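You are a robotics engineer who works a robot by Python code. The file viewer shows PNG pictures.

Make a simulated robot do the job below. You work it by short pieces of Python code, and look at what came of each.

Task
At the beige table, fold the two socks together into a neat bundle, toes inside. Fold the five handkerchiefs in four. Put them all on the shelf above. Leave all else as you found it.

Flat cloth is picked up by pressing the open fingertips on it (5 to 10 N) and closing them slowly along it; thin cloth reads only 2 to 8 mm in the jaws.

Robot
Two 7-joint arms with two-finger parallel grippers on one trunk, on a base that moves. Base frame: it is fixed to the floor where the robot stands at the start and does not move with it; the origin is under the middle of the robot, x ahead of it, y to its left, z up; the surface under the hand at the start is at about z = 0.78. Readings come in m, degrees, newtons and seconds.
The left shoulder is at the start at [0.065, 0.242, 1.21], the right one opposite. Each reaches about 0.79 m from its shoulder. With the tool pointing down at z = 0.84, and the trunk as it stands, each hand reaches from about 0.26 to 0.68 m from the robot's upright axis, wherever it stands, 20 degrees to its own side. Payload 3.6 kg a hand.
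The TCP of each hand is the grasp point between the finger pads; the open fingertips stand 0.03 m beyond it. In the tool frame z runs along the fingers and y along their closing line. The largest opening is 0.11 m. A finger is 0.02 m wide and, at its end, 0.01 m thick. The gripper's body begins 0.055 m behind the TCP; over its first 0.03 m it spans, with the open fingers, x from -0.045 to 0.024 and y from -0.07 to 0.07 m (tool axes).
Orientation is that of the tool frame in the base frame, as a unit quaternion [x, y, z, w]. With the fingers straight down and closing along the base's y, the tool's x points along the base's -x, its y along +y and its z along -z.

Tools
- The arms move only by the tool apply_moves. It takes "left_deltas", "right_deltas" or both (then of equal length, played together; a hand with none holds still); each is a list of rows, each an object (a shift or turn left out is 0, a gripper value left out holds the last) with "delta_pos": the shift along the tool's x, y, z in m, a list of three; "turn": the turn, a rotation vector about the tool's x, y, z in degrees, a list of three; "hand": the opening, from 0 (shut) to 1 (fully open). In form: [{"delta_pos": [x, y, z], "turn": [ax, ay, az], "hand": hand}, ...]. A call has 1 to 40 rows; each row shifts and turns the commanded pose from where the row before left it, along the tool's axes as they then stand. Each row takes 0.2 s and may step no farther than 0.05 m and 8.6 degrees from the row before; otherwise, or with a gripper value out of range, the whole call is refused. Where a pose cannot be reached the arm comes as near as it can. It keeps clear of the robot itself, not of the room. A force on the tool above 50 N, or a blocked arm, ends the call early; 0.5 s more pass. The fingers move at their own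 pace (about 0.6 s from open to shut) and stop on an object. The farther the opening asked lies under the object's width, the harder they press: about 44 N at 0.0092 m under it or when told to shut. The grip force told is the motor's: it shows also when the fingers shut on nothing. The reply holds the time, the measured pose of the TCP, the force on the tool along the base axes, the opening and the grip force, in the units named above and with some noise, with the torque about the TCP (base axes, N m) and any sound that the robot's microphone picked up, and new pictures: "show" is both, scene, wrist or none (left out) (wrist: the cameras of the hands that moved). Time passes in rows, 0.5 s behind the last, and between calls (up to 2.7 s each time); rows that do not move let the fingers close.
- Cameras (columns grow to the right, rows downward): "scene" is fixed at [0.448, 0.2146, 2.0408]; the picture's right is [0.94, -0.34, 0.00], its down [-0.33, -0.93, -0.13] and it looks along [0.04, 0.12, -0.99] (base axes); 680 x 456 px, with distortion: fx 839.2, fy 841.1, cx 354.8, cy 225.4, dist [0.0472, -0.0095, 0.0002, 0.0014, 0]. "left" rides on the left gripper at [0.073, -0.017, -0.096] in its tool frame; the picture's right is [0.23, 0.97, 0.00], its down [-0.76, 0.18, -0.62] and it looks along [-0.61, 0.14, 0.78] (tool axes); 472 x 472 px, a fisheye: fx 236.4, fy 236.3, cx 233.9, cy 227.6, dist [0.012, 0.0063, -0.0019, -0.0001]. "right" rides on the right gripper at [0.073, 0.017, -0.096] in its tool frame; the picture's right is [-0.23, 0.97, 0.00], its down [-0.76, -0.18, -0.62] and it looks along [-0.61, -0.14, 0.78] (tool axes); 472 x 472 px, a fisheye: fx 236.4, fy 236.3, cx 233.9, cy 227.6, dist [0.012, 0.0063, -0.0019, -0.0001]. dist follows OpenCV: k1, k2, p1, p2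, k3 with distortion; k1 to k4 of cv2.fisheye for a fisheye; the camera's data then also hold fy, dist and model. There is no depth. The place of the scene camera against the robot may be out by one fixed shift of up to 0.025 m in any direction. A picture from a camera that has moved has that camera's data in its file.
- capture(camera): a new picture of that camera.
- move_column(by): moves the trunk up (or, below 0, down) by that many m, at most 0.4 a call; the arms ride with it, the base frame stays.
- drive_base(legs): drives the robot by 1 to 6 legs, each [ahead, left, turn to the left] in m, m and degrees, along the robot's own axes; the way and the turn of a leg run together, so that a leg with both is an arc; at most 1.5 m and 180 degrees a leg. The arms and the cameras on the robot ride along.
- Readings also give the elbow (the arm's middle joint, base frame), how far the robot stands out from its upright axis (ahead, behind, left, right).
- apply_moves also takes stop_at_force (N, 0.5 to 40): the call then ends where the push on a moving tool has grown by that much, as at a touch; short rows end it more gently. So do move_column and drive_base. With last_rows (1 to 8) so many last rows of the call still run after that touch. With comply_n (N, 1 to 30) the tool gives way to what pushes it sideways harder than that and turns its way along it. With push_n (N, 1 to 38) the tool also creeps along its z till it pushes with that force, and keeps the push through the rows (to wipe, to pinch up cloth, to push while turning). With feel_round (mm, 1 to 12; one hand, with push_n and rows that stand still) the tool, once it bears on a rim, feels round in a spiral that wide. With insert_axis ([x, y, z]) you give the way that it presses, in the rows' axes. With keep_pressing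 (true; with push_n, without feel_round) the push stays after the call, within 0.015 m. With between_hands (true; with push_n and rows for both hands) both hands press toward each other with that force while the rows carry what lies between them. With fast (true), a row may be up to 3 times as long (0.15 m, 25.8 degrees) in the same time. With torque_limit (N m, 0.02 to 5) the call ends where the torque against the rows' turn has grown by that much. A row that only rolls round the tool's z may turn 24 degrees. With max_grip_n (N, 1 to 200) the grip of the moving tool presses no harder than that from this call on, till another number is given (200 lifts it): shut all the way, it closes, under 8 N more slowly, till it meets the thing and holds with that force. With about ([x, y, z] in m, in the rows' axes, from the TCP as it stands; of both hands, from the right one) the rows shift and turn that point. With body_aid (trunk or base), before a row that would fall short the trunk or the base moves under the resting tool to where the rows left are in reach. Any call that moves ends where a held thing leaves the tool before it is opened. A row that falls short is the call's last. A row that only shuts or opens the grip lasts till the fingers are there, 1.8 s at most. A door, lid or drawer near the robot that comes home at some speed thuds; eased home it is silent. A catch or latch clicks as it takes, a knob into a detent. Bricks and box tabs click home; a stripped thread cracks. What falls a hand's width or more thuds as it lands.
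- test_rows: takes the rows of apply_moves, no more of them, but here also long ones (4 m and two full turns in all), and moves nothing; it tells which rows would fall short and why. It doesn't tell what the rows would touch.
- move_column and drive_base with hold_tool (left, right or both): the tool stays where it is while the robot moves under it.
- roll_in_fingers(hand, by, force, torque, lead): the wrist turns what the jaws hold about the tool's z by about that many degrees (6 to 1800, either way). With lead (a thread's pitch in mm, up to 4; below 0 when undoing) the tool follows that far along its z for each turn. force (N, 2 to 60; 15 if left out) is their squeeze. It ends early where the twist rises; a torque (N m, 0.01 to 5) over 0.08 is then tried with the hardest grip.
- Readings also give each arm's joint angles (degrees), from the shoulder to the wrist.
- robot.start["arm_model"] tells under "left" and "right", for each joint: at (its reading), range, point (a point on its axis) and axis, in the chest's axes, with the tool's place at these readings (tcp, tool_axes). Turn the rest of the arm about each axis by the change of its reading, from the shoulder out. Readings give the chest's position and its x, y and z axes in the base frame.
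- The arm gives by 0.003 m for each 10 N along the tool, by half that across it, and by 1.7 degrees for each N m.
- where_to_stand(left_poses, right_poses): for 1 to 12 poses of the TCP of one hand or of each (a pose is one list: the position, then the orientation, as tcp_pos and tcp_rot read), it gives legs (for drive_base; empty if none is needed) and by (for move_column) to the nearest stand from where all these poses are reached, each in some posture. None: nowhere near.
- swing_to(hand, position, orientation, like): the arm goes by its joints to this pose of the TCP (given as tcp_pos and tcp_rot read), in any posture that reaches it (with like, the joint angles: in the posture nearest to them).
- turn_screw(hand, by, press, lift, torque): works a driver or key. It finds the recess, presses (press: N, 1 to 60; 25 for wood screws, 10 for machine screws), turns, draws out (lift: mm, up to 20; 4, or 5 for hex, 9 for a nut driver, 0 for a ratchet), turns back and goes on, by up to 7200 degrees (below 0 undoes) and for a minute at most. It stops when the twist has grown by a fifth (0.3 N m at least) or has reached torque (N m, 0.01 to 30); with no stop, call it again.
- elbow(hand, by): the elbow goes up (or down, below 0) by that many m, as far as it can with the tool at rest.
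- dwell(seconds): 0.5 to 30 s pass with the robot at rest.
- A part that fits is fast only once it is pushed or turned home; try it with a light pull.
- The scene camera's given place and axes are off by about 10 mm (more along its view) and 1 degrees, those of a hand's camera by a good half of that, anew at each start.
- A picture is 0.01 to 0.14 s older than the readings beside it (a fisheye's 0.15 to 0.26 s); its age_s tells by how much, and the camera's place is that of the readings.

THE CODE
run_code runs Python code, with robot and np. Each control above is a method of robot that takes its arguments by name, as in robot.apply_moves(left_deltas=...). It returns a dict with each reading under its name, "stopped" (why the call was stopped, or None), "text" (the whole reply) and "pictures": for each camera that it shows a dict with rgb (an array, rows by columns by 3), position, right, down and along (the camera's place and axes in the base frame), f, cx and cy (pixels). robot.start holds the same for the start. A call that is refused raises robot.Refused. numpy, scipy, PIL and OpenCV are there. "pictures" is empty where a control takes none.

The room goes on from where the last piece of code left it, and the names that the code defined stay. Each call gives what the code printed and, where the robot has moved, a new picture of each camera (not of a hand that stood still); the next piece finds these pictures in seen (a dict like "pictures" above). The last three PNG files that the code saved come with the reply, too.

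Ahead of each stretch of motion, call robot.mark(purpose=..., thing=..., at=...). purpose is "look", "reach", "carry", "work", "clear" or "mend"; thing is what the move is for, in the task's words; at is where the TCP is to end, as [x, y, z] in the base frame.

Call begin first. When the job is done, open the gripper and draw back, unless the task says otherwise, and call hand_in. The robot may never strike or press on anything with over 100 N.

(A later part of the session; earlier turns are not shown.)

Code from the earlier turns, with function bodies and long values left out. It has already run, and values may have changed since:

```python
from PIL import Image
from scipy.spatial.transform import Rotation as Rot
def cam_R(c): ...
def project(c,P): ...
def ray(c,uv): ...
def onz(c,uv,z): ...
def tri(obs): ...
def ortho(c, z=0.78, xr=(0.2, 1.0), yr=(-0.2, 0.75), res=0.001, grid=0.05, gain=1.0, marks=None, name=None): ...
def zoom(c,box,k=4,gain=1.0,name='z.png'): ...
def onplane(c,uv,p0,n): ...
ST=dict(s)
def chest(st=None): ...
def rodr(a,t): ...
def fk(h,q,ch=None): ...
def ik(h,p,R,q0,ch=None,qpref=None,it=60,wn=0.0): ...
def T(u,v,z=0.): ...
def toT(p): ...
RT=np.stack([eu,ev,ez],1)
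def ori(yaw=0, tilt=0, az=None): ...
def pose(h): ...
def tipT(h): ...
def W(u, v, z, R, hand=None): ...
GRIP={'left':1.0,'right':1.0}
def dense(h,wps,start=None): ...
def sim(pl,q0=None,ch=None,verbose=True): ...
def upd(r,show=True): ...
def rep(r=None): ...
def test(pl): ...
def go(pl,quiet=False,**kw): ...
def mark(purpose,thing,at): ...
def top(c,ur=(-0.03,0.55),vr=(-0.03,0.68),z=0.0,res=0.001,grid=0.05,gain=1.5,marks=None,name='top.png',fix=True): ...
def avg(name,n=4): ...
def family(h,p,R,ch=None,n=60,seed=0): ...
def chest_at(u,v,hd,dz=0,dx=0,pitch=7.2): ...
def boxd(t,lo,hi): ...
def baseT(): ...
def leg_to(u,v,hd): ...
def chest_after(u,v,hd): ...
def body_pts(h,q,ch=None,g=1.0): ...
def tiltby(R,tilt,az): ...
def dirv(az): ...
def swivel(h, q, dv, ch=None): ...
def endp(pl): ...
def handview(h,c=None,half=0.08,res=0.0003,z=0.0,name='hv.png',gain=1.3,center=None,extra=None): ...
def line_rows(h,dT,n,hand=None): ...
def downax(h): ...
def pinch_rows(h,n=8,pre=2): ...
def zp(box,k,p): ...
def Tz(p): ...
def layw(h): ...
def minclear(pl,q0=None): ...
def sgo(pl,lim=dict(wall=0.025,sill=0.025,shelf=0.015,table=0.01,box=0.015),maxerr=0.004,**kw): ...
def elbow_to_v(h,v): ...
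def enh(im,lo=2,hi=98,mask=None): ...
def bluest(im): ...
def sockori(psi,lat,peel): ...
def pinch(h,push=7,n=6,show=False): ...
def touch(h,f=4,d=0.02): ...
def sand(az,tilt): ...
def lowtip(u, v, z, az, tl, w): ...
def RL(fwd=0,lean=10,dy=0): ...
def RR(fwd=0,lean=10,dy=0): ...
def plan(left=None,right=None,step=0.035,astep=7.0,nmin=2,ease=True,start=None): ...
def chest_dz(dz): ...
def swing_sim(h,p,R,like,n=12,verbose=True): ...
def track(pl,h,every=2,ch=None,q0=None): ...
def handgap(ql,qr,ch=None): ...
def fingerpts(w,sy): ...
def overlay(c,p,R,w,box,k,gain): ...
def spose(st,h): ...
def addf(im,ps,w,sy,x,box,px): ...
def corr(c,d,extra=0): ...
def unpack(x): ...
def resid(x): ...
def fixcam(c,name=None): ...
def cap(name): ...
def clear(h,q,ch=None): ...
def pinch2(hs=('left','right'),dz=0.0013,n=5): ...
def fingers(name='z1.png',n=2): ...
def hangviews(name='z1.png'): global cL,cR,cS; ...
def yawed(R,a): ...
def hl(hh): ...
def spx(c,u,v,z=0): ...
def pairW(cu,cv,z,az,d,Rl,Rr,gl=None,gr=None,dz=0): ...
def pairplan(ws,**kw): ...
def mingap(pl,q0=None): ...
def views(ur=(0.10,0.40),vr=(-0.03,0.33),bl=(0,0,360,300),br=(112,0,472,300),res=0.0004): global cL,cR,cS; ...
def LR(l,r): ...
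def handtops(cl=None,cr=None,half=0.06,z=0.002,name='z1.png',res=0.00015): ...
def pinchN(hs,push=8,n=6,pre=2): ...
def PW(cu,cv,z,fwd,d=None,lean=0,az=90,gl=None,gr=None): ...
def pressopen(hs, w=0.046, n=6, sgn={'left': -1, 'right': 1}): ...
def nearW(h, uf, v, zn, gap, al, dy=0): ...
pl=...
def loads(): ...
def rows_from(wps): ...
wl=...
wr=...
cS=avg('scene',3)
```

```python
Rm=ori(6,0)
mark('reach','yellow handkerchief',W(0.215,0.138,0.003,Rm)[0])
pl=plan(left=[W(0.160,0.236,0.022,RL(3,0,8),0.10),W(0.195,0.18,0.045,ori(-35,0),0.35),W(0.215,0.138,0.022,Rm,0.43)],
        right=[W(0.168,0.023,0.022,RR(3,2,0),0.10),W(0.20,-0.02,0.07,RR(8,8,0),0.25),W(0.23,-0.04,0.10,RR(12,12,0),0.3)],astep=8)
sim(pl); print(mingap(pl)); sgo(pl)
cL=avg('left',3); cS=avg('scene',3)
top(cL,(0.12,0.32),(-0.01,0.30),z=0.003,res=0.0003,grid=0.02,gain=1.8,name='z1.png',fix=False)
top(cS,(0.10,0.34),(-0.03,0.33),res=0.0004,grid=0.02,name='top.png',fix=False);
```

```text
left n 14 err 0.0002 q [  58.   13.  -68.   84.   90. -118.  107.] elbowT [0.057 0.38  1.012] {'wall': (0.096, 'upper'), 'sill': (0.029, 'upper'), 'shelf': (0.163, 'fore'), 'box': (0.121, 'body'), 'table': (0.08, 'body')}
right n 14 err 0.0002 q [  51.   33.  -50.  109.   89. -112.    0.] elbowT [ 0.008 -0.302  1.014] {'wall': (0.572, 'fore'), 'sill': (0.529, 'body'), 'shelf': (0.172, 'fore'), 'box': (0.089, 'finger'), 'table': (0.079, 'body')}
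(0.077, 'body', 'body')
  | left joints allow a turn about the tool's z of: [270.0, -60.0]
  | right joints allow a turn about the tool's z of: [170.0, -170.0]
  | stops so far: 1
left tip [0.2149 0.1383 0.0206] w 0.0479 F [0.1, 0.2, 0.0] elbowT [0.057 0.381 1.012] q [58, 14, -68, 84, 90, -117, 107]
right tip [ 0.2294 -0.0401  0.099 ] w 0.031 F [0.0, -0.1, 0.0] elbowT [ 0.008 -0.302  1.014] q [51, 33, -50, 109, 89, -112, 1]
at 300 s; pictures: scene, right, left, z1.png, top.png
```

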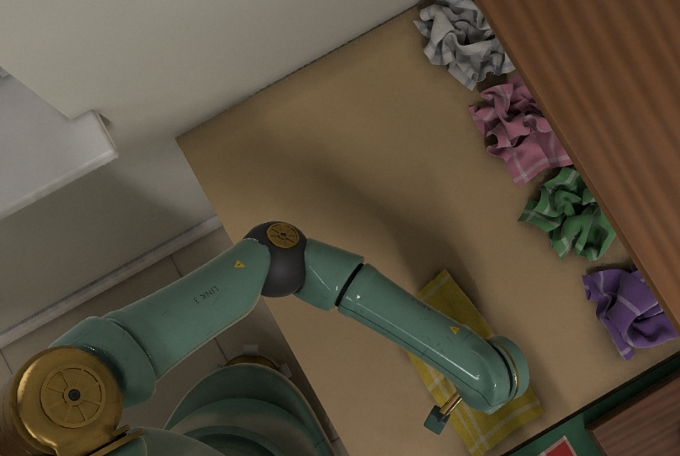

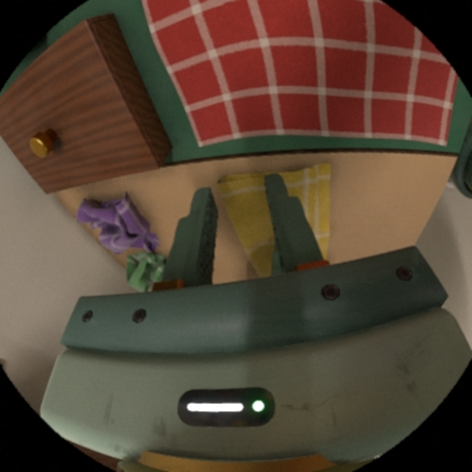

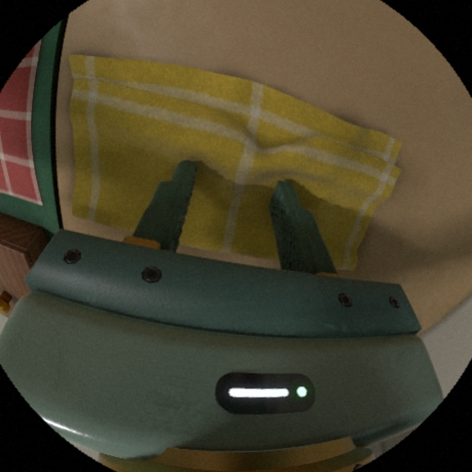

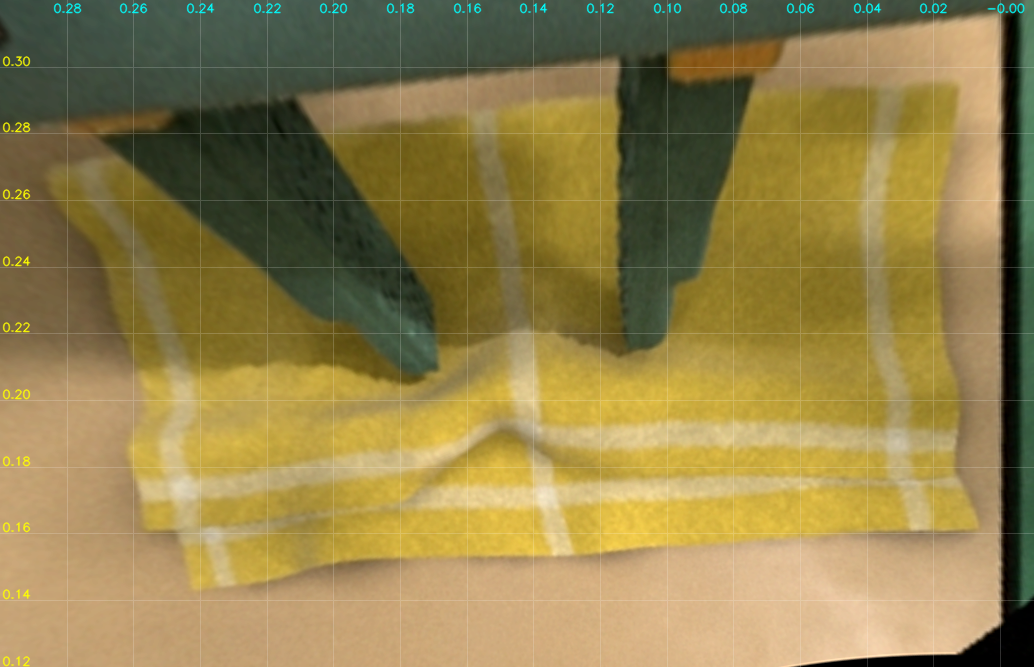

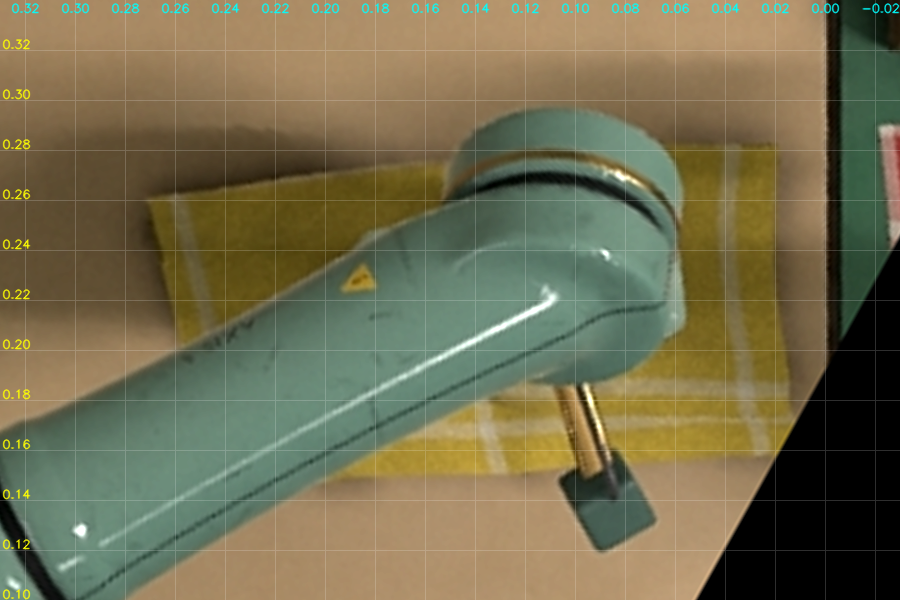

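```python
def RY(yaw,tilt,az=0): return tiltby(ori(yaw,0),tilt,az)
def shelfway(v,az=0,u0=0.216,v0=0.139,yaw0=6):
    y=-90+az
    return [W(u0+0.004,v0+0.004,0.07,RY(yaw0-3,0)),W(0.26,v0+0.25*(v-v0),0.20,RY(yaw0+0.3*(y-yaw0),20,az)),W(0.29,v0+0.55*(v-v0),0.40,RY(yaw0+0.7*(y-yaw0),45,az)),
            W(0.32,v-0.04,0.57,RY(y,58,az)),W(0.45,v-0.005,0.585,RY(y,60,az)),W(0.55,v,0.55,RY(y,60,az)),W(0.51,v,0.475,RY(y,52,az)),W(0.487,v,0.442,RY(y,46,az))]
for v,az in [(0.39,0),(0.39,8),(0.245,0),(0.10,0)]:
    pl=plan(left=shelfway(v,az)); print(v,az); sim(pl)
pl=plan(left=shelfway(0.39,0)); track(pl,'left',3)
```

```text
0.39 0
left n 30 err 0.0002 q [  89.   17.  -19.   60.   60. -111.  -47.] elbowT [0.113 0.415 1.183] {'wall': (0.079, 'upper'), 'sill': (0.11, 'upper'), 'shelf': (-0.012, 'finger'), 'box': (0.12, 'body'), 'table': (0.102, 'body')}
0.39 8
left n 30 err 0.0001 q [  90.   16.  -24.   60.   57. -112.  -37.] elbowT [0.114 0.411 1.187] {'wall': (0.085, 'upper'), 'sill': (0.123, 'upper'), 'shelf': (-0.012, 'finger'), 'box': (0.12, 'body'), 'table': (0.102, 'body')}
0.245 0
left n 30 err 0.0010 q [  93.    6.  -33.   58.   60. -110.  -31.] elbowT [0.124 0.35  1.2  ] {'wall': (0.138, 'upper'), 'sill': (0.139, 'upper'), 'shelf': (-0.012, 'finger'), 'box': (0.12, 'body'), 'table': (0.102, 'body')}
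0.1 0
left n 30 err 0.5708 q [ 119.  -22.  146.    3.  161. -153.    9.] elbowT [0.094 0.232 1.286] {'wall': (0.189, 'upper'), 'sill': (0.143, 'upper'), 'shelf': (0.037, 'body'), 'box': (0.12, 'body'), 'table': (0.102, 'body')}
0 [  58.   13.  -68.   84.   90. -117.  107.] [0.057 0.381 1.012] 0.144 0.199 0.0
3 [  66.   16.  -67.   91.  103. -127.  110.] [0.078 0.396 1.049] 0.142 0.184 0.0
6 [  70.   25.  -63.  105.  101. -132.   97.] [0.079 0.44  1.078] 0.119 0.14 0.0
9 [  76.   31.  -57.  115.  103. -136.   82.] [0.078 0.473 1.112] 0.11 0.107 0.0
12 [  81.   35.  -50.  120.  104. -140.   62.] [0.074 0.494 1.143] 0.114 0.086 0.0
15 [  90.   36.  -42.  115.  109. -146.   39.] [0.076 0.501 1.185] 0.137 0.079 0.0
18 [  95.   32.  -29.  106.  107. -151.   10.] [0.085 0.485 1.212] 0.162 0.095 0.0
21 [  93.   19.  -15.   87.   76. -137.  -25.] [0.11  0.429 1.203] 0.189 0.151 0.0
24 [105.  15. -22.  47.  53. -95. -56.] [0.11  0.402 1.264] 0.224 0.159 0.0
27 [100.  14. -23.  42.  51. -89. -59.] [0.114 0.4   1.242] 0.217 0.157 0.0002
30 [  89.   17.  -19.   60.   60. -111.  -47.] [0.113 0.415 1.183] 0.187 0.157 0.0
at 300 s; pictures: none, as the robot has not moved
```

```python
pl=plan(left=[W(0.216,0.139,0.0055,Rm,0.43)],step=0.012); sgo(pl,quiet=True)
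pinchN(('left',),8,6,2)
cL=avg('left',2); a=zoom(cL,(40,20,440,300),2.3,1.8,None)
if ST['left_width']>0.002:
    mark('work','yellow handkerchief',W(0.25,0.19,0.17,RY(-15,15))[0])
    pl=plan(left=[W(0.22,0.143,0.07,RY(3,0)),W(0.25,0.185,0.17,RY(-15,15))],step=0.025); sgo(pl)
    for _ in range(4): cap('scene')
cL=avg('left',2); cR=avg('right',2); b=zoom(cL,(40,20,440,300),2.3,1.8,None)
Image.fromarray(np.hstack([a,b])).save('z1.png')
```

```text
left pinch: w 0.0024 grip 32.1 tip [0.2166 0.1384 0.0023] F [-0.3, 0.5, 8.4] None
took 3.0
  | left joints allow a turn about the tool's z of: [280.0, -70.0]
  | stops so far: 1
left tip [0.2497 0.1854 0.1674] w 0.0024 F [-0.8, 0.3, -0.4] elbowT [0.08  0.439 1.078] q [71, 24, -64, 105, 102, -130, 100]
right tip [ 0.2294 -0.0403  0.099 ] w 0.031 F [-0.4, -0.1, 0.1] elbowT [ 0.008 -0.302  1.014] q [51, 34, -50, 109, 89, -112, 1]
at 307 s; pictures: scene, left, z1.png
```

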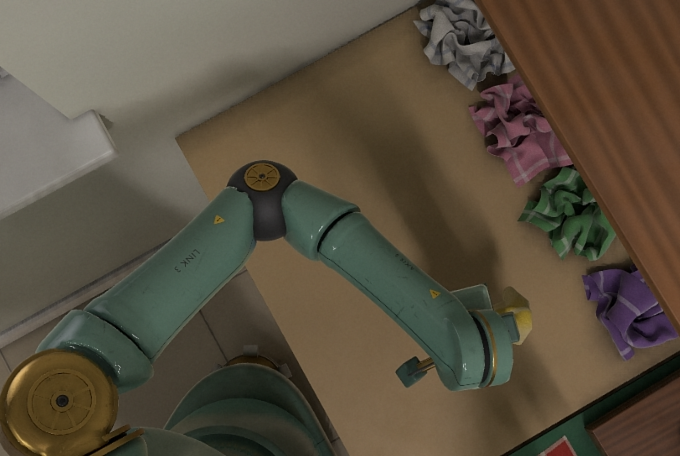

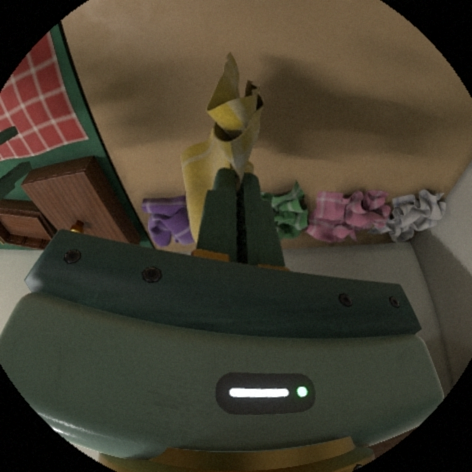

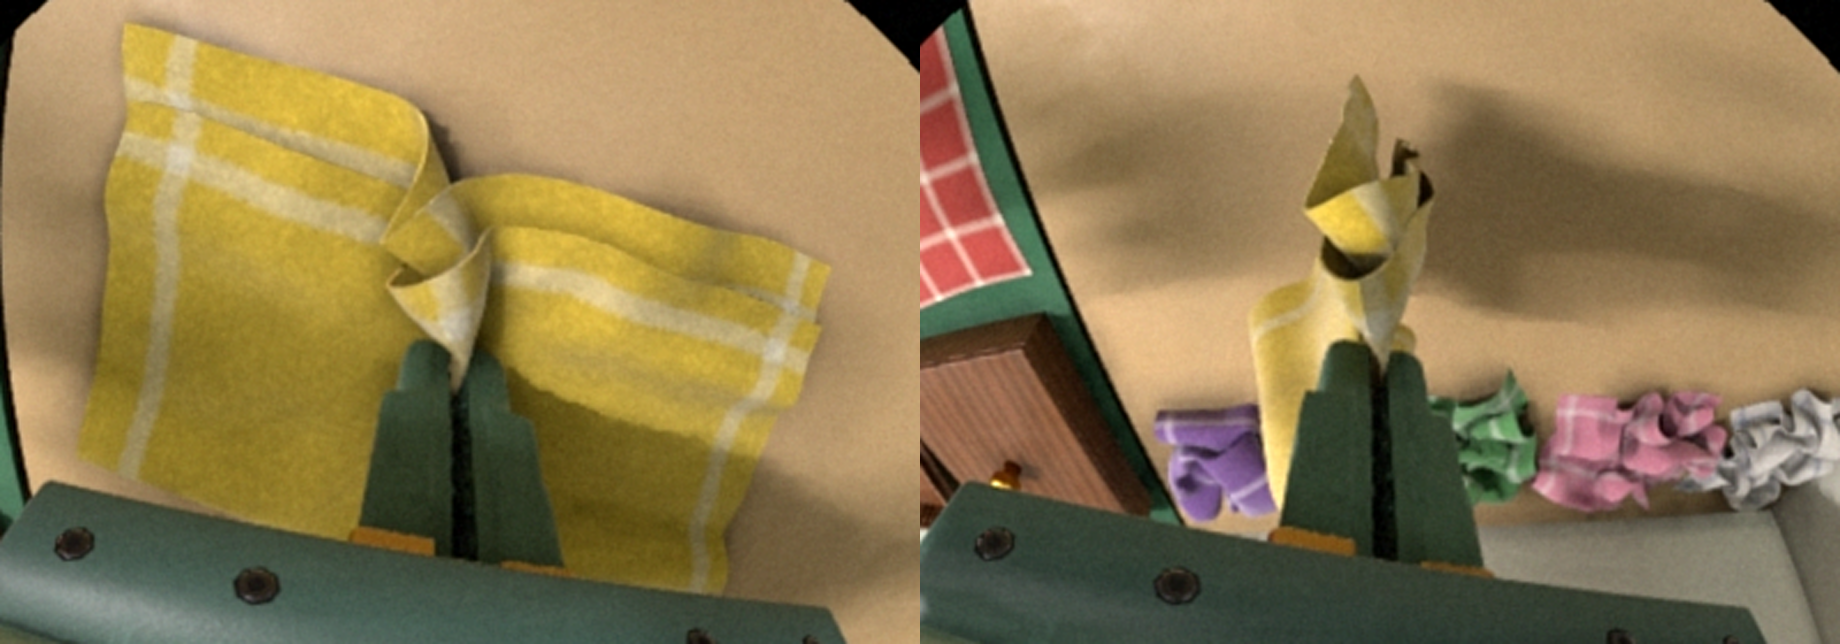

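```python
cR=avg('right',3); cS=avg('scene',4); cL=avg('left',4)
a=zoom(cR,(130,160,330,310),4.5,1.6,None); b=zoom(cL,(150,30,300,255),3,1.8,None); c=zoom(cS,(470,260,560,372),6,1.3,None)
Image.fromarray(np.hstack([a[:672],b[:672],c[:672]])).save('z1.png')
```

```text
at 307 s; pictures: z1.png
```

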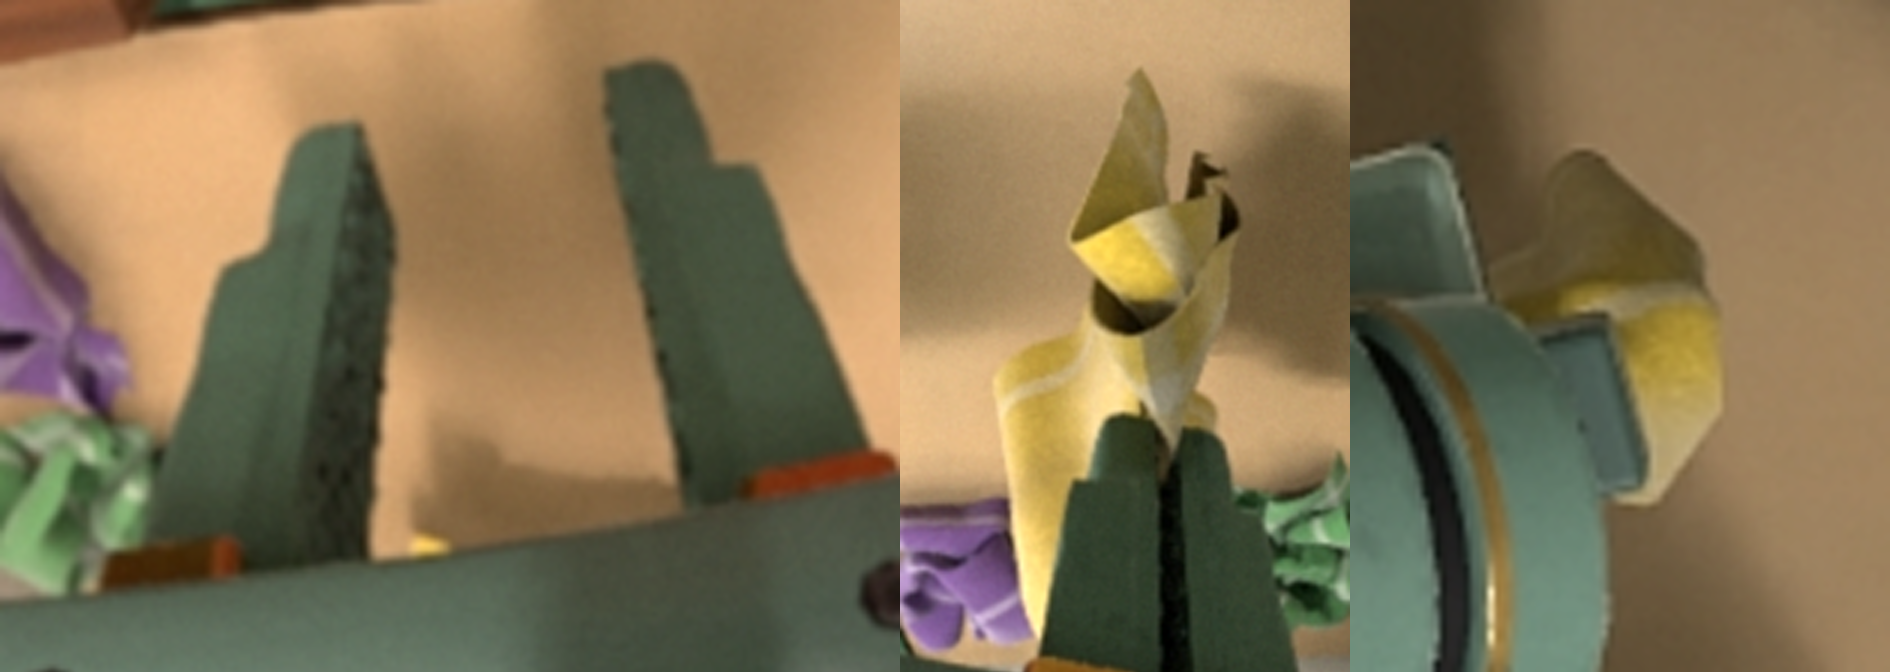

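```python
wp=shelfway(0.385,0)
mark('carry','yellow handkerchief',wp[-1][0])
pl=plan(left=[W(0.285,0.26,0.38,RY(-55,42)),W(0.31,0.335,0.565,RY(-90,58)),W(0.45,0.378,0.585,RY(-90,60)),W(0.525,0.385,0.565,RY(-90,60))]); sim(pl); sgo(pl)
for _ in range(4): cap('scene')
cL=avg('left',3); cS=avg('scene',3)
zoom(cL,(60,0,420,300),3,1.5,'z1.png'); zoom(cS,(400,0,680,260),4,1.2,'z2.png');
```

```text
left n 21 err 0.0002 q [106.  13. -23.  40.  51. -89. -60.] elbowT [0.11  0.393 1.272] {'wall': (0.083, 'upper'), 'sill': (0.116, 'upper'), 'shelf': (0.07, 'finger'), 'box': (0.236, 'finger'), 'table': (0.226, 'upper')}
  | left joints allow a turn about the tool's z of: [120.0, -240.0]
  | stops so far: 1
left tip [0.5246 0.3871 0.5637] w 0.0024 F [-1.1, 0.2, -0.1] elbowT [0.106 0.407 1.275] q [107, 16, -33, 41, 59, -87, -57]
right tip [ 0.2295 -0.04    0.099 ] w 0.031 F [0.4, 0.1, 0.3] elbowT [ 0.008 -0.302  1.014] q [51, 33, -50, 109, 89, -112, 1]
at 313 s; pictures: scene, left, z1.png, z2.png
```

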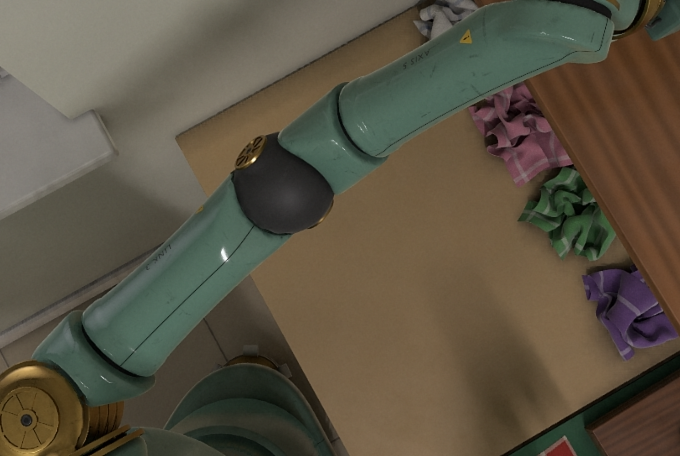

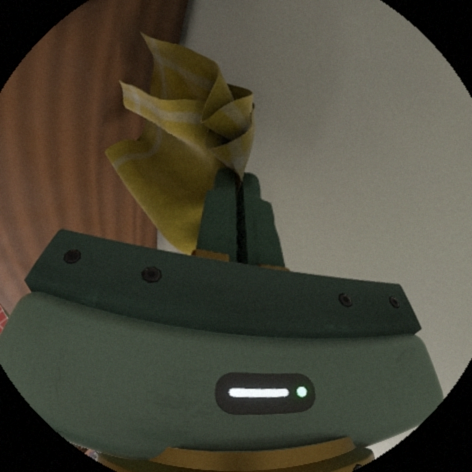

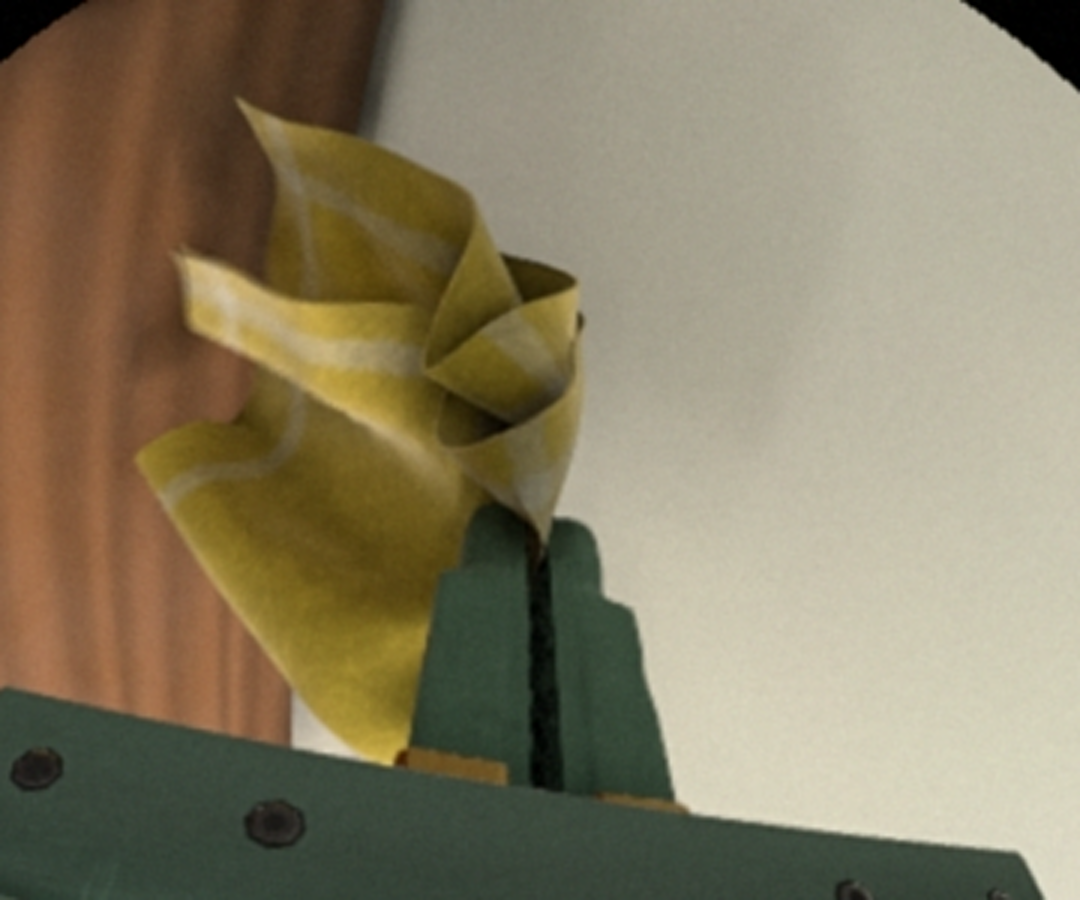

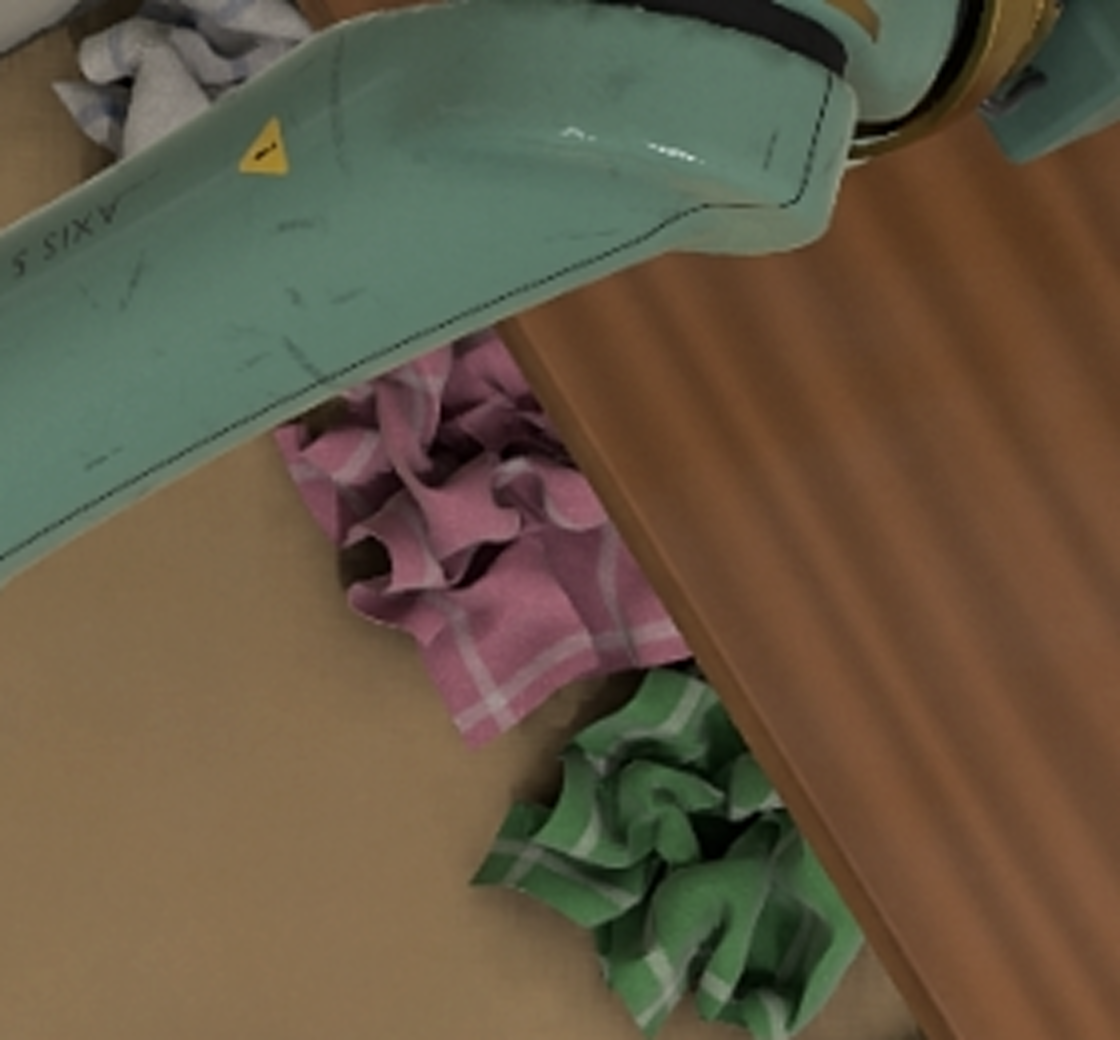

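```python
Rs=RY(-90,58)
pl=plan(left=[W(0.545,0.400,0.545,RY(-90,60)),W(0.53,0.405,0.515,RY(-90,60)),W(0.47,0.405,0.475,RY(-90,59)),W(0.41,0.405,0.452,Rs)],step=0.018); sim(pl)
sgo(pl,lim=dict(wall=0.025,sill=0.025,shelf=-0.006))
for _ in range(3): cap('scene')
cL=avg('left',3); cS=avg('scene',3)
zoom(cL,(60,0,420,300),3,1.5,'z1.png'); top(cL,(0.35,0.60),(0.28,0.56),z=0.435,res=0.0003,grid=0.02,gain=1.6,name='top.png',fix=False);
```

```text
left n 13 err 0.0002 q [  77.   37.  -28.   96.   73. -109.  -29.] elbowT [0.06  0.513 1.136] {'wall': (0.067, 'upper'), 'sill': (0.091, 'upper'), 'shelf': (0.026, 'body'), 'box': (0.548, 'body'), 'table': (0.284, 'upper')}
  | left joints allow a turn about the tool's z of: [140.0, -260.0]
  | stops so far: 1
left tip [0.4105 0.4038 0.4515] w 0.0024 F [-0.7, -0.3, 0.2] elbowT [0.06  0.513 1.135] q [77, 37, -28, 96, 73, -108, -29]
right tip [ 0.2293 -0.04    0.0991] w 0.031 F [0.4, 0.2, 0.1] elbowT [ 0.008 -0.302  1.014] q [51, 33, -50, 109, 89, -112, 1]
at 316 s; pictures: scene, left, z1.png, top.png
```

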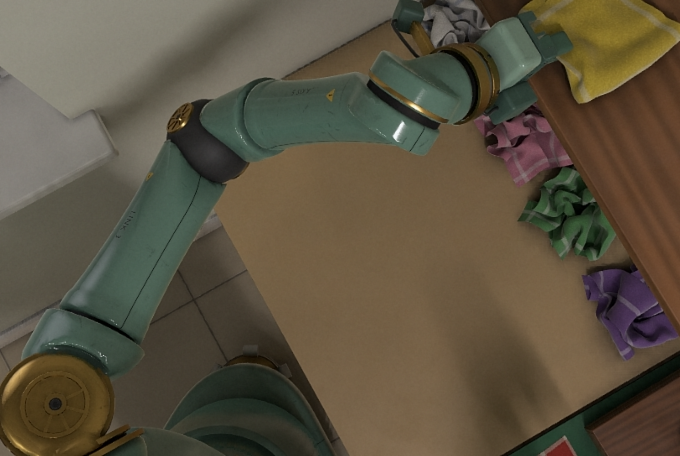

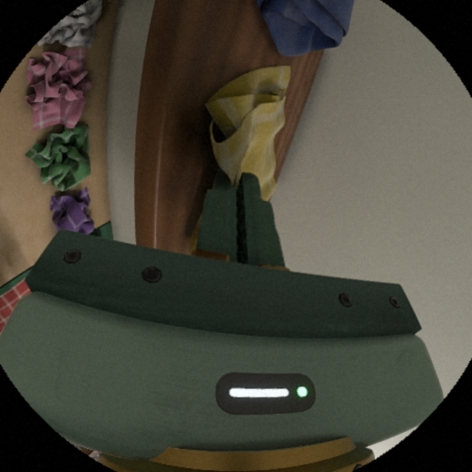

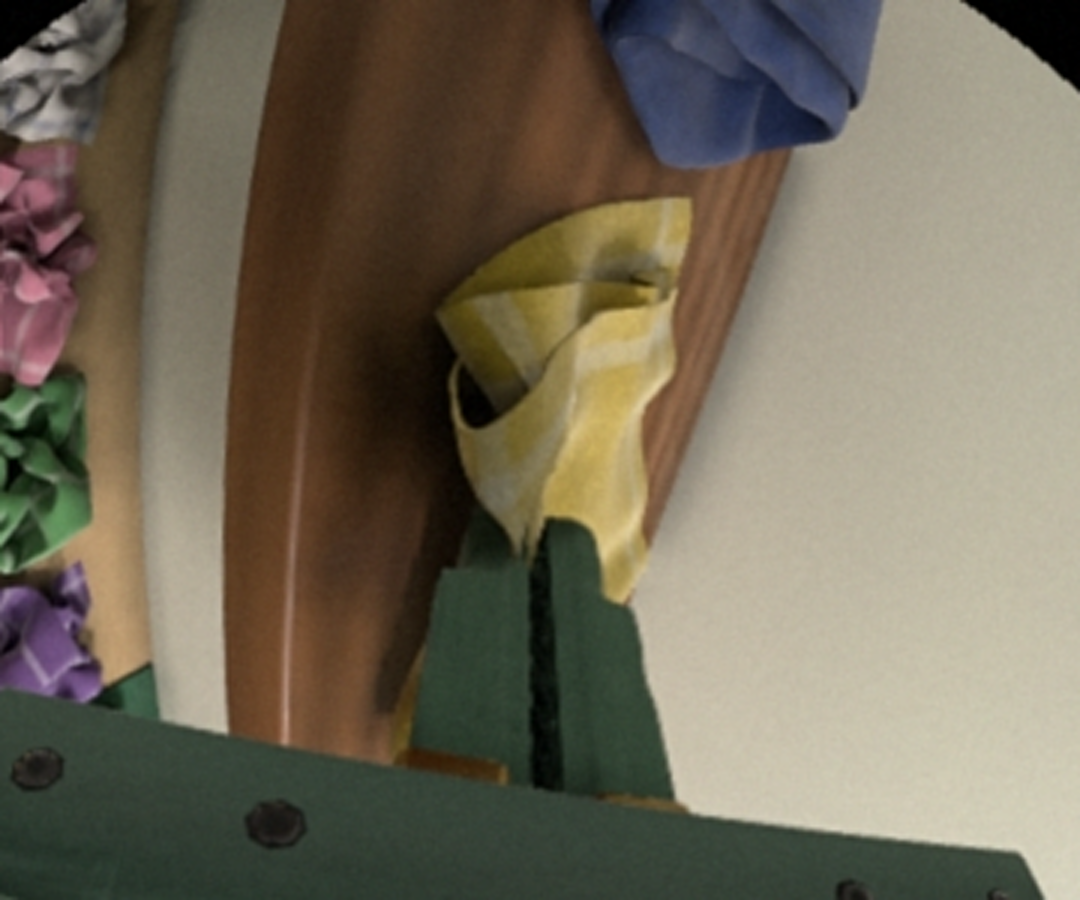

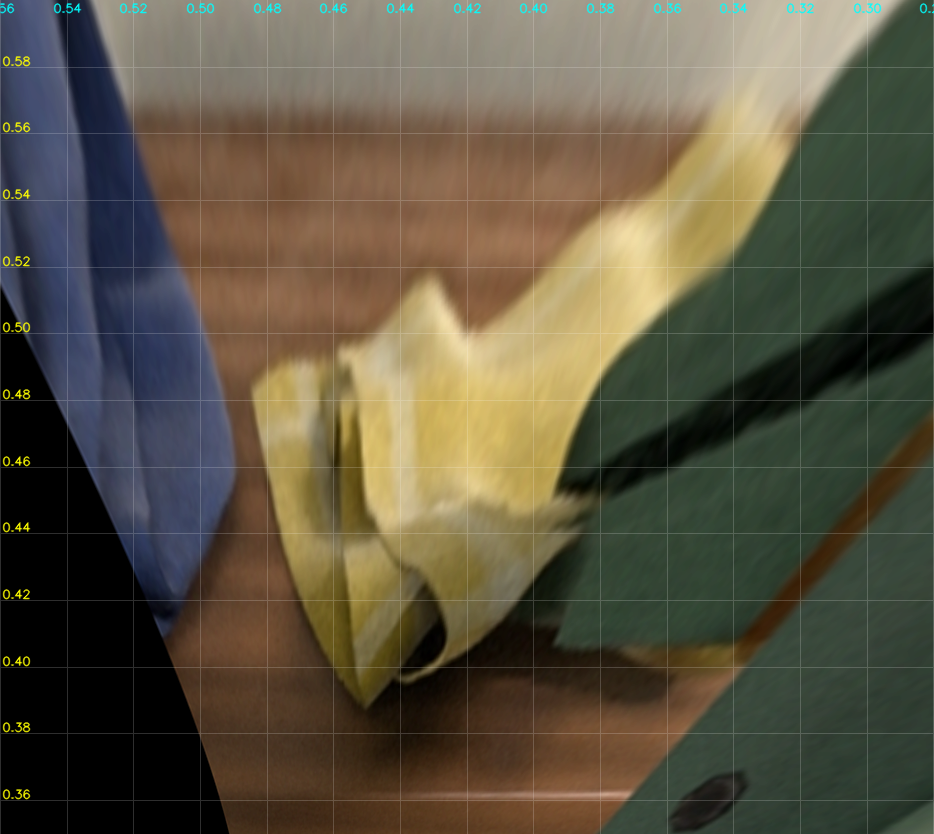

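```python
cS=avg('scene',6)
top(cS,(0.34,0.56),(0.28,0.52),z=0.436,res=0.00025,grid=0.02,gain=1.3,name='top.png',fix=False);
```

```text
at 316 s; pictures: top.png
```

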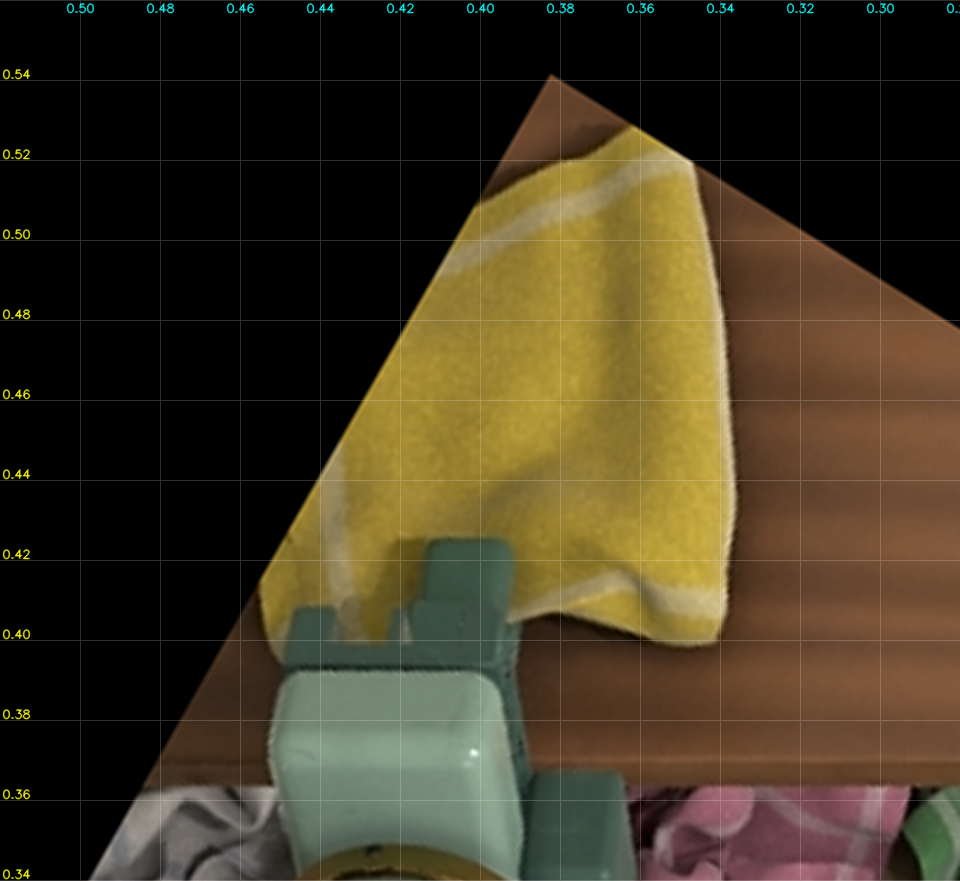

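```python
def chest_at(u0,v0,hd,dz=0):
    cp,cR_=chest_dz(dz); b=baseT(); P0=T(b[0],b[1],0); P1=T(u0,v0,0); Rz=Rot.from_euler('z',hd-b[2],degrees=True).as_matrix()
    return P1+Rz@(cp-P0),Rz@cR_
def P2(cu,cv,z,fwd,az=0,d=0.088,lean=12,g=None): return pairW(cu,cv,z,90+az,d,RL(fwd,lean,az),RR(fwd,lean,az),g,g)
def evalway(ws,ch,ql,qr,show=True):
    # ws: list of (left wp,right wp); dense walk from the first
    st={'left':(ws[0][0][0],ws[0][0][1]),'right':(ws[0][1][0],ws[0][1][1])}
    pl=pairplan(ws[1:],start=st); out={}
    Q={}
    for h,q in (('left',ql),('right',qr)):
        q=ik(h,*st[h],q,ch,it=150)[0]; worst={}; me=0; Q[h]=[]; md=0
        for p,R in zip(pl[h]['p'],pl[h]['R']):
            q,e,ea,pts=ik(h,p,R,q,ch); me=max(me,e+ea*0.002); Q[h].append(q); md=max(md,np.linalg.norm(pts[5]-pts[1]))
            c,el=clear(h,q,ch)
            for k in ('wall','sill','shelf'):
                if k in c and (k not in worst or c[k][0]<worst[k][0]): worst[k]=c[k]
        out[h]=(round(me,3),round(md,3),worst if h=='left' else worst['shelf'])
    g=min(handgap(a,b,ch) for a,b in zip(Q['left'],Q['right']))
    if show: print('  L',out['left'],'R',out['right'],'gap',g)
    return out,g,Q
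qL0=np.array([58,20,-55,90,90,-118,5.]); qR0=np.array([55,14,-62,81,87,-118,3.])
def way2(v,az=0): return [P2(0.22,0.14,0.02,0),P2(0.25,0.14+0.2*(v-0.14),0.2,20,az*0.3),P2(0.29,0.14+0.6*(v-0.14),0.4,45,az*0.6),P2(0.31,v-0.02,0.56,56,az),P2(0.45,v,0.575,58,az),P2(0.52,v,0.535,58,az),P2(0.46,v,0.475,56,az),P2(0.41,v,0.446,54,az)]
for base in [(-0.259,0.092,0,0),(-0.20,0.10,0,0),(-0.20,0.15,10,0)]:
    ch=chest_at(*base); print('base',base)
    for v,az in [(0.09,0),(0.17,0),(0.25,0),(0.33,0),(0.41,0),(0.41,12)]:
        print(v,az,end=''); evalway(way2(v,az),ch,qL0,qR0)
```

```text
base (-0.259, 0.092, 0, 0)
0.09 0  L (np.float64(0.0), np.float64(0.597), {'wall': (0.126, 'upper'), 'sill': (0.078, 'upper'), 'shelf': (0.033, 'body')}) R (np.float64(0.0), np.float64(0.594), (0.015, 'finger')) gap (0.035, 'body', 'body')
0.17 0  L (np.float64(0.0), np.float64(0.581), {'wall': (0.108, 'upper'), 'sill': (0.073, 'upper'), 'shelf': (0.033, 'body')}) R (np.float64(0.018), np.float64(0.602), (0.015, 'finger')) gap (0.035, 'body', 'body')
0.25 0  L (np.float64(0.0), np.float64(0.576), {'wall': (0.078, 'upper'), 'sill': (0.064, 'upper'), 'shelf': (0.033, 'body')}) R (np.float64(1.518), np.float64(0.602), (0.055, 'body')) gap (0.035, 'body', 'body')
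0.33 0  L (np.float64(0.0), np.float64(0.582), {'wall': (0.044, 'upper'), 'sill': (0.053, 'upper'), 'shelf': (0.033, 'body')}) R (np.float64(0.533), np.float64(0.602), (0.03, 'body')) gap (0.035, 'body', 'body')
0.41 0  L (np.float64(0.0), np.float64(0.598), {'wall': (0.014, 'upper'), 'sill': (0.035, 'upper'), 'shelf': (0.033, 'body')}) R (np.float64(0.333), np.float64(0.602), (0.032, 'body')) gap (0.035, 'body', 'body')
0.41 12  L (np.float64(0.0), np.float64(0.576), {'wall': (0.014, 'upper'), 'sill': (0.04, 'upper'), 'shelf': (0.028, 'finger')}) R (np.float64(0.289), np.float64(0.601), (0.013, 'body')) gap (0.035, 'body', 'body')
base (-0.2, 0.1, 0, 0)
0.09 0  L (np.float64(0.0), np.float64(0.547), {'wall': (0.106, 'upper'), 'sill': (0.078, 'upper'), 'shelf': (0.033, 'body')}) R (np.float64(0.0), np.float64(0.54), (0.015, 'finger')) gap (0.035, 'body', 'body')
0.17 0  L (np.float64(0.0), np.float64(0.529), {'wall': (0.088, 'upper'), 'sill': (0.077, 'upper'), 'shelf': (0.033, 'body')}) R (np.float64(0.0), np.float64(0.566), (0.015, 'finger')) gap (0.035, 'body', 'body')
0.25 0  L (np.float64(0.0), np.float64(0.522), {'wall': (0.053, 'upper'), 'sill': (0.075, 'upper'), 'shelf': (0.033, 'body')}) R (np.float64(0.016), np.float64(0.602), (0.015, 'finger')) gap (0.035, 'body', 'body')
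0.33 0  L (np.float64(0.0), np.float64(0.527), {'wall': (0.014, 'upper'), 'sill': (0.071, 'upper'), 'shelf': (0.033, 'body')}) R (np.float64(0.646), np.float64(0.601), (0.015, 'finger')) gap (0.035, 'body', 'body')
0.41 0  L (np.float64(0.0), np.float64(0.545), {'wall': (-0.019, 'upper'), 'sill': (0.062, 'upper'), 'shelf': (0.033, 'body')}) R (np.float64(0.317), np.float64(0.601), (0.025, 'body')) gap (0.035, 'body', 'body')
0.41 12  L (np.float64(0.0), np.float64(0.522), {'wall': (-0.017, 'upper'), 'sill': (0.063, 'upper'), 'shelf': (0.028, 'finger')}) R (np.float64(0.89), np.float64(0.602), (0.018, 'body')) gap (0.035, 'body', 'body')
base (-0.2, 0.15, 10, 0)
0.09 0  L (np.float64(0.047), np.float64(0.602), {'wall': (0.116, 'upper'), 'sill': (0.068, 'upper'), 'shelf': (0.033, 'body')}) R (np.float64(0.0), np.float64(0.491), (0.015, 'finger')) gap (0.035, 'body', 'body')
0.17 0  L (np.float64(0.0), np.float64(0.579), {'wall': (0.096, 'upper'), 'sill': (0.065, 'upper'), 'shelf': (0.033, 'body')}) R (np.float64(0.0), np.float64(0.509), (0.015, 'finger')) gap (0.035, 'body', 'body')
0.25 0  L (np.float64(0.0), np.float64(0.565), {'wall': (0.059, 'upper'), 'sill': (0.061, 'upper'), 'shelf': (0.033, 'body')}) R (np.float64(0.0), np.float64(0.539), (0.015, 'finger')) gap (0.035, 'body', 'body')
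0.33 0  L (np.float64(0.0), np.float64(0.561), {'wall': (0.014, 'upper'), 'sill': (0.055, 'upper'), 'shelf': (0.033, 'body')}) R (np.float64(0.0), np.float64(0.578), (0.015, 'finger')) gap (0.035, 'body', 'body')
0.41 0  L (np.float64(0.0), np.float64(0.57), {'wall': (-0.026, 'upper'), 'sill': (0.048, 'upper'), 'shelf': (0.033, 'body')}) R (np.float64(0.064), np.float64(0.603), (0.015, 'finger')) gap (0.035, 'body', 'body')
0.41 12  L (np.float64(0.0), np.float64(0.551), {'wall': (-0.027, 'upper'), 'sill': (0.048, 'upper'), 'shelf': (0.028, 'finger')}) R (np.float64(1.258), np.float64(0.601), (-0.022, 'fore')) gap (0.035, 'body', 'body')
at 316 s; pictures: none, as the robot has not moved
```

```python
wp=[W(0.35,0.39,0.50,RY(-90,56)),W(0.295,0.33,0.50,RY(-90,52)),W(0.29,0.22,0.33,RY(-90,48)),W(0.31,0.16,0.15,RY(-90,50)),W(0.305,0.15,0.10,RY(-90,50))]
pl=plan(left=wp); q=sim(pl); track(pl,'left',3); print(mingap(pl))
wp2=[W(0.25,0.15,0.05,RY(-90,40)),W(0.195,0.15,0.012,RY(-90,20))]
pl2=plan(left=wp2,start={'left':wp[-1][:2]},step=0.018); sim(pl2,q0=q)
```

```text
left n 19 err 0.0000 q [  57.   22.  -76.  104.   35. -100.   17.] elbowT [0.043 0.424 1.01 ] {'wall': (0.05, 'upper'), 'sill': (0.091, 'upper'), 'shelf': (0.044, 'finger'), 'box': (0.168, 'finger'), 'table': (0.099, 'body')}
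0 [  77.   37.  -27.   96.   73. -108.  -29.] [0.06  0.513 1.135] 0.091 0.067 0.0
3 [  85.   40.  -29.  104.   90. -127.  -13.] [0.059 0.524 1.171] 0.113 0.056 0.0
6 [  96.   40.  -43.  114.  110. -140.   16.] [0.064 0.519 1.215] 0.146 0.061 0.0
9 [  89.   35.  -51.  120.  102. -139.   25.] [0.08  0.493 1.176] 0.136 0.087 0.0
12 [  74.   29.  -57.  122.   81. -133.   25.] [0.079 0.462 1.1  ] 0.111 0.118 0.0
15 [  63.   25.  -65.  115.   55. -117.   17.] [0.061 0.441 1.045] 0.101 0.139 0.0
18 [  58.   22.  -74.  105.   37. -102.   17.] [0.045 0.426 1.014] 0.104 0.154 0.0
(0.115, 'body', 'body')
left n 10 err 0.0001 q [  49.   21.  -72.  105.   63. -112.   18.] elbowT [0.018 0.42  0.981] {'wall': (0.154, 'upper'), 'sill': (0.093, 'upper'), 'shelf': (0.195, 'body'), 'box': (0.166, 'finger'), 'table': (0.065, 'body')}
at 316 s; pictures: none, as the robot has not moved
```

```python
wp=[W(0.365,0.365,0.50,RY(-90,56)),W(0.305,0.28,0.50,RY(-90,52)),W(0.295,0.19,0.33,RY(-90,48)),W(0.315,0.155,0.15,RY(-90,50)),W(0.31,0.15,0.105,RY(-90,50))]
pl=plan(left=wp); sim(pl)
mark('mend','yellow handkerchief',W(0.195,0.15,0.012,RY(-90,20))[0])
sgo(pl,quiet=True)
pl=plan(left=[W(0.255,0.15,0.055,RY(-90,42)),W(0.195,0.15,0.014,RY(-90,22))],step=0.018); sgo(pl)
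views(bl=(60,0,420,300),br=(60,50,420,350))
```

```text
left n 19 err 0.0000 q [ 58.  22. -76. 104.  36. -99.  17.] elbowT [0.048 0.424 1.016] {'wall': (0.067, 'upper'), 'sill': (0.091, 'upper'), 'shelf': (0.044, 'finger'), 'box': (0.169, 'finger'), 'table': (0.104, 'body')}
  | left joints allow a turn about the tool's z of: [220.0, -190.0]
  | stops so far: 1
left tip [0.1956 0.1498 0.0135] w 0.0024 F [-0.2, 0.1, -0.2] elbowT [0.027 0.425 0.992] q [52, 22, -77, 106, 62, -110, 22]
right tip [ 0.2293 -0.0401  0.099 ] w 0.031 F [0.4, 0.3, 0.0] elbowT [ 0.008 -0.302  1.014] q [51, 33, -50, 109, 89, -112, 1]
at 322 s; pictures: scene, left, z1.png, top.png
```

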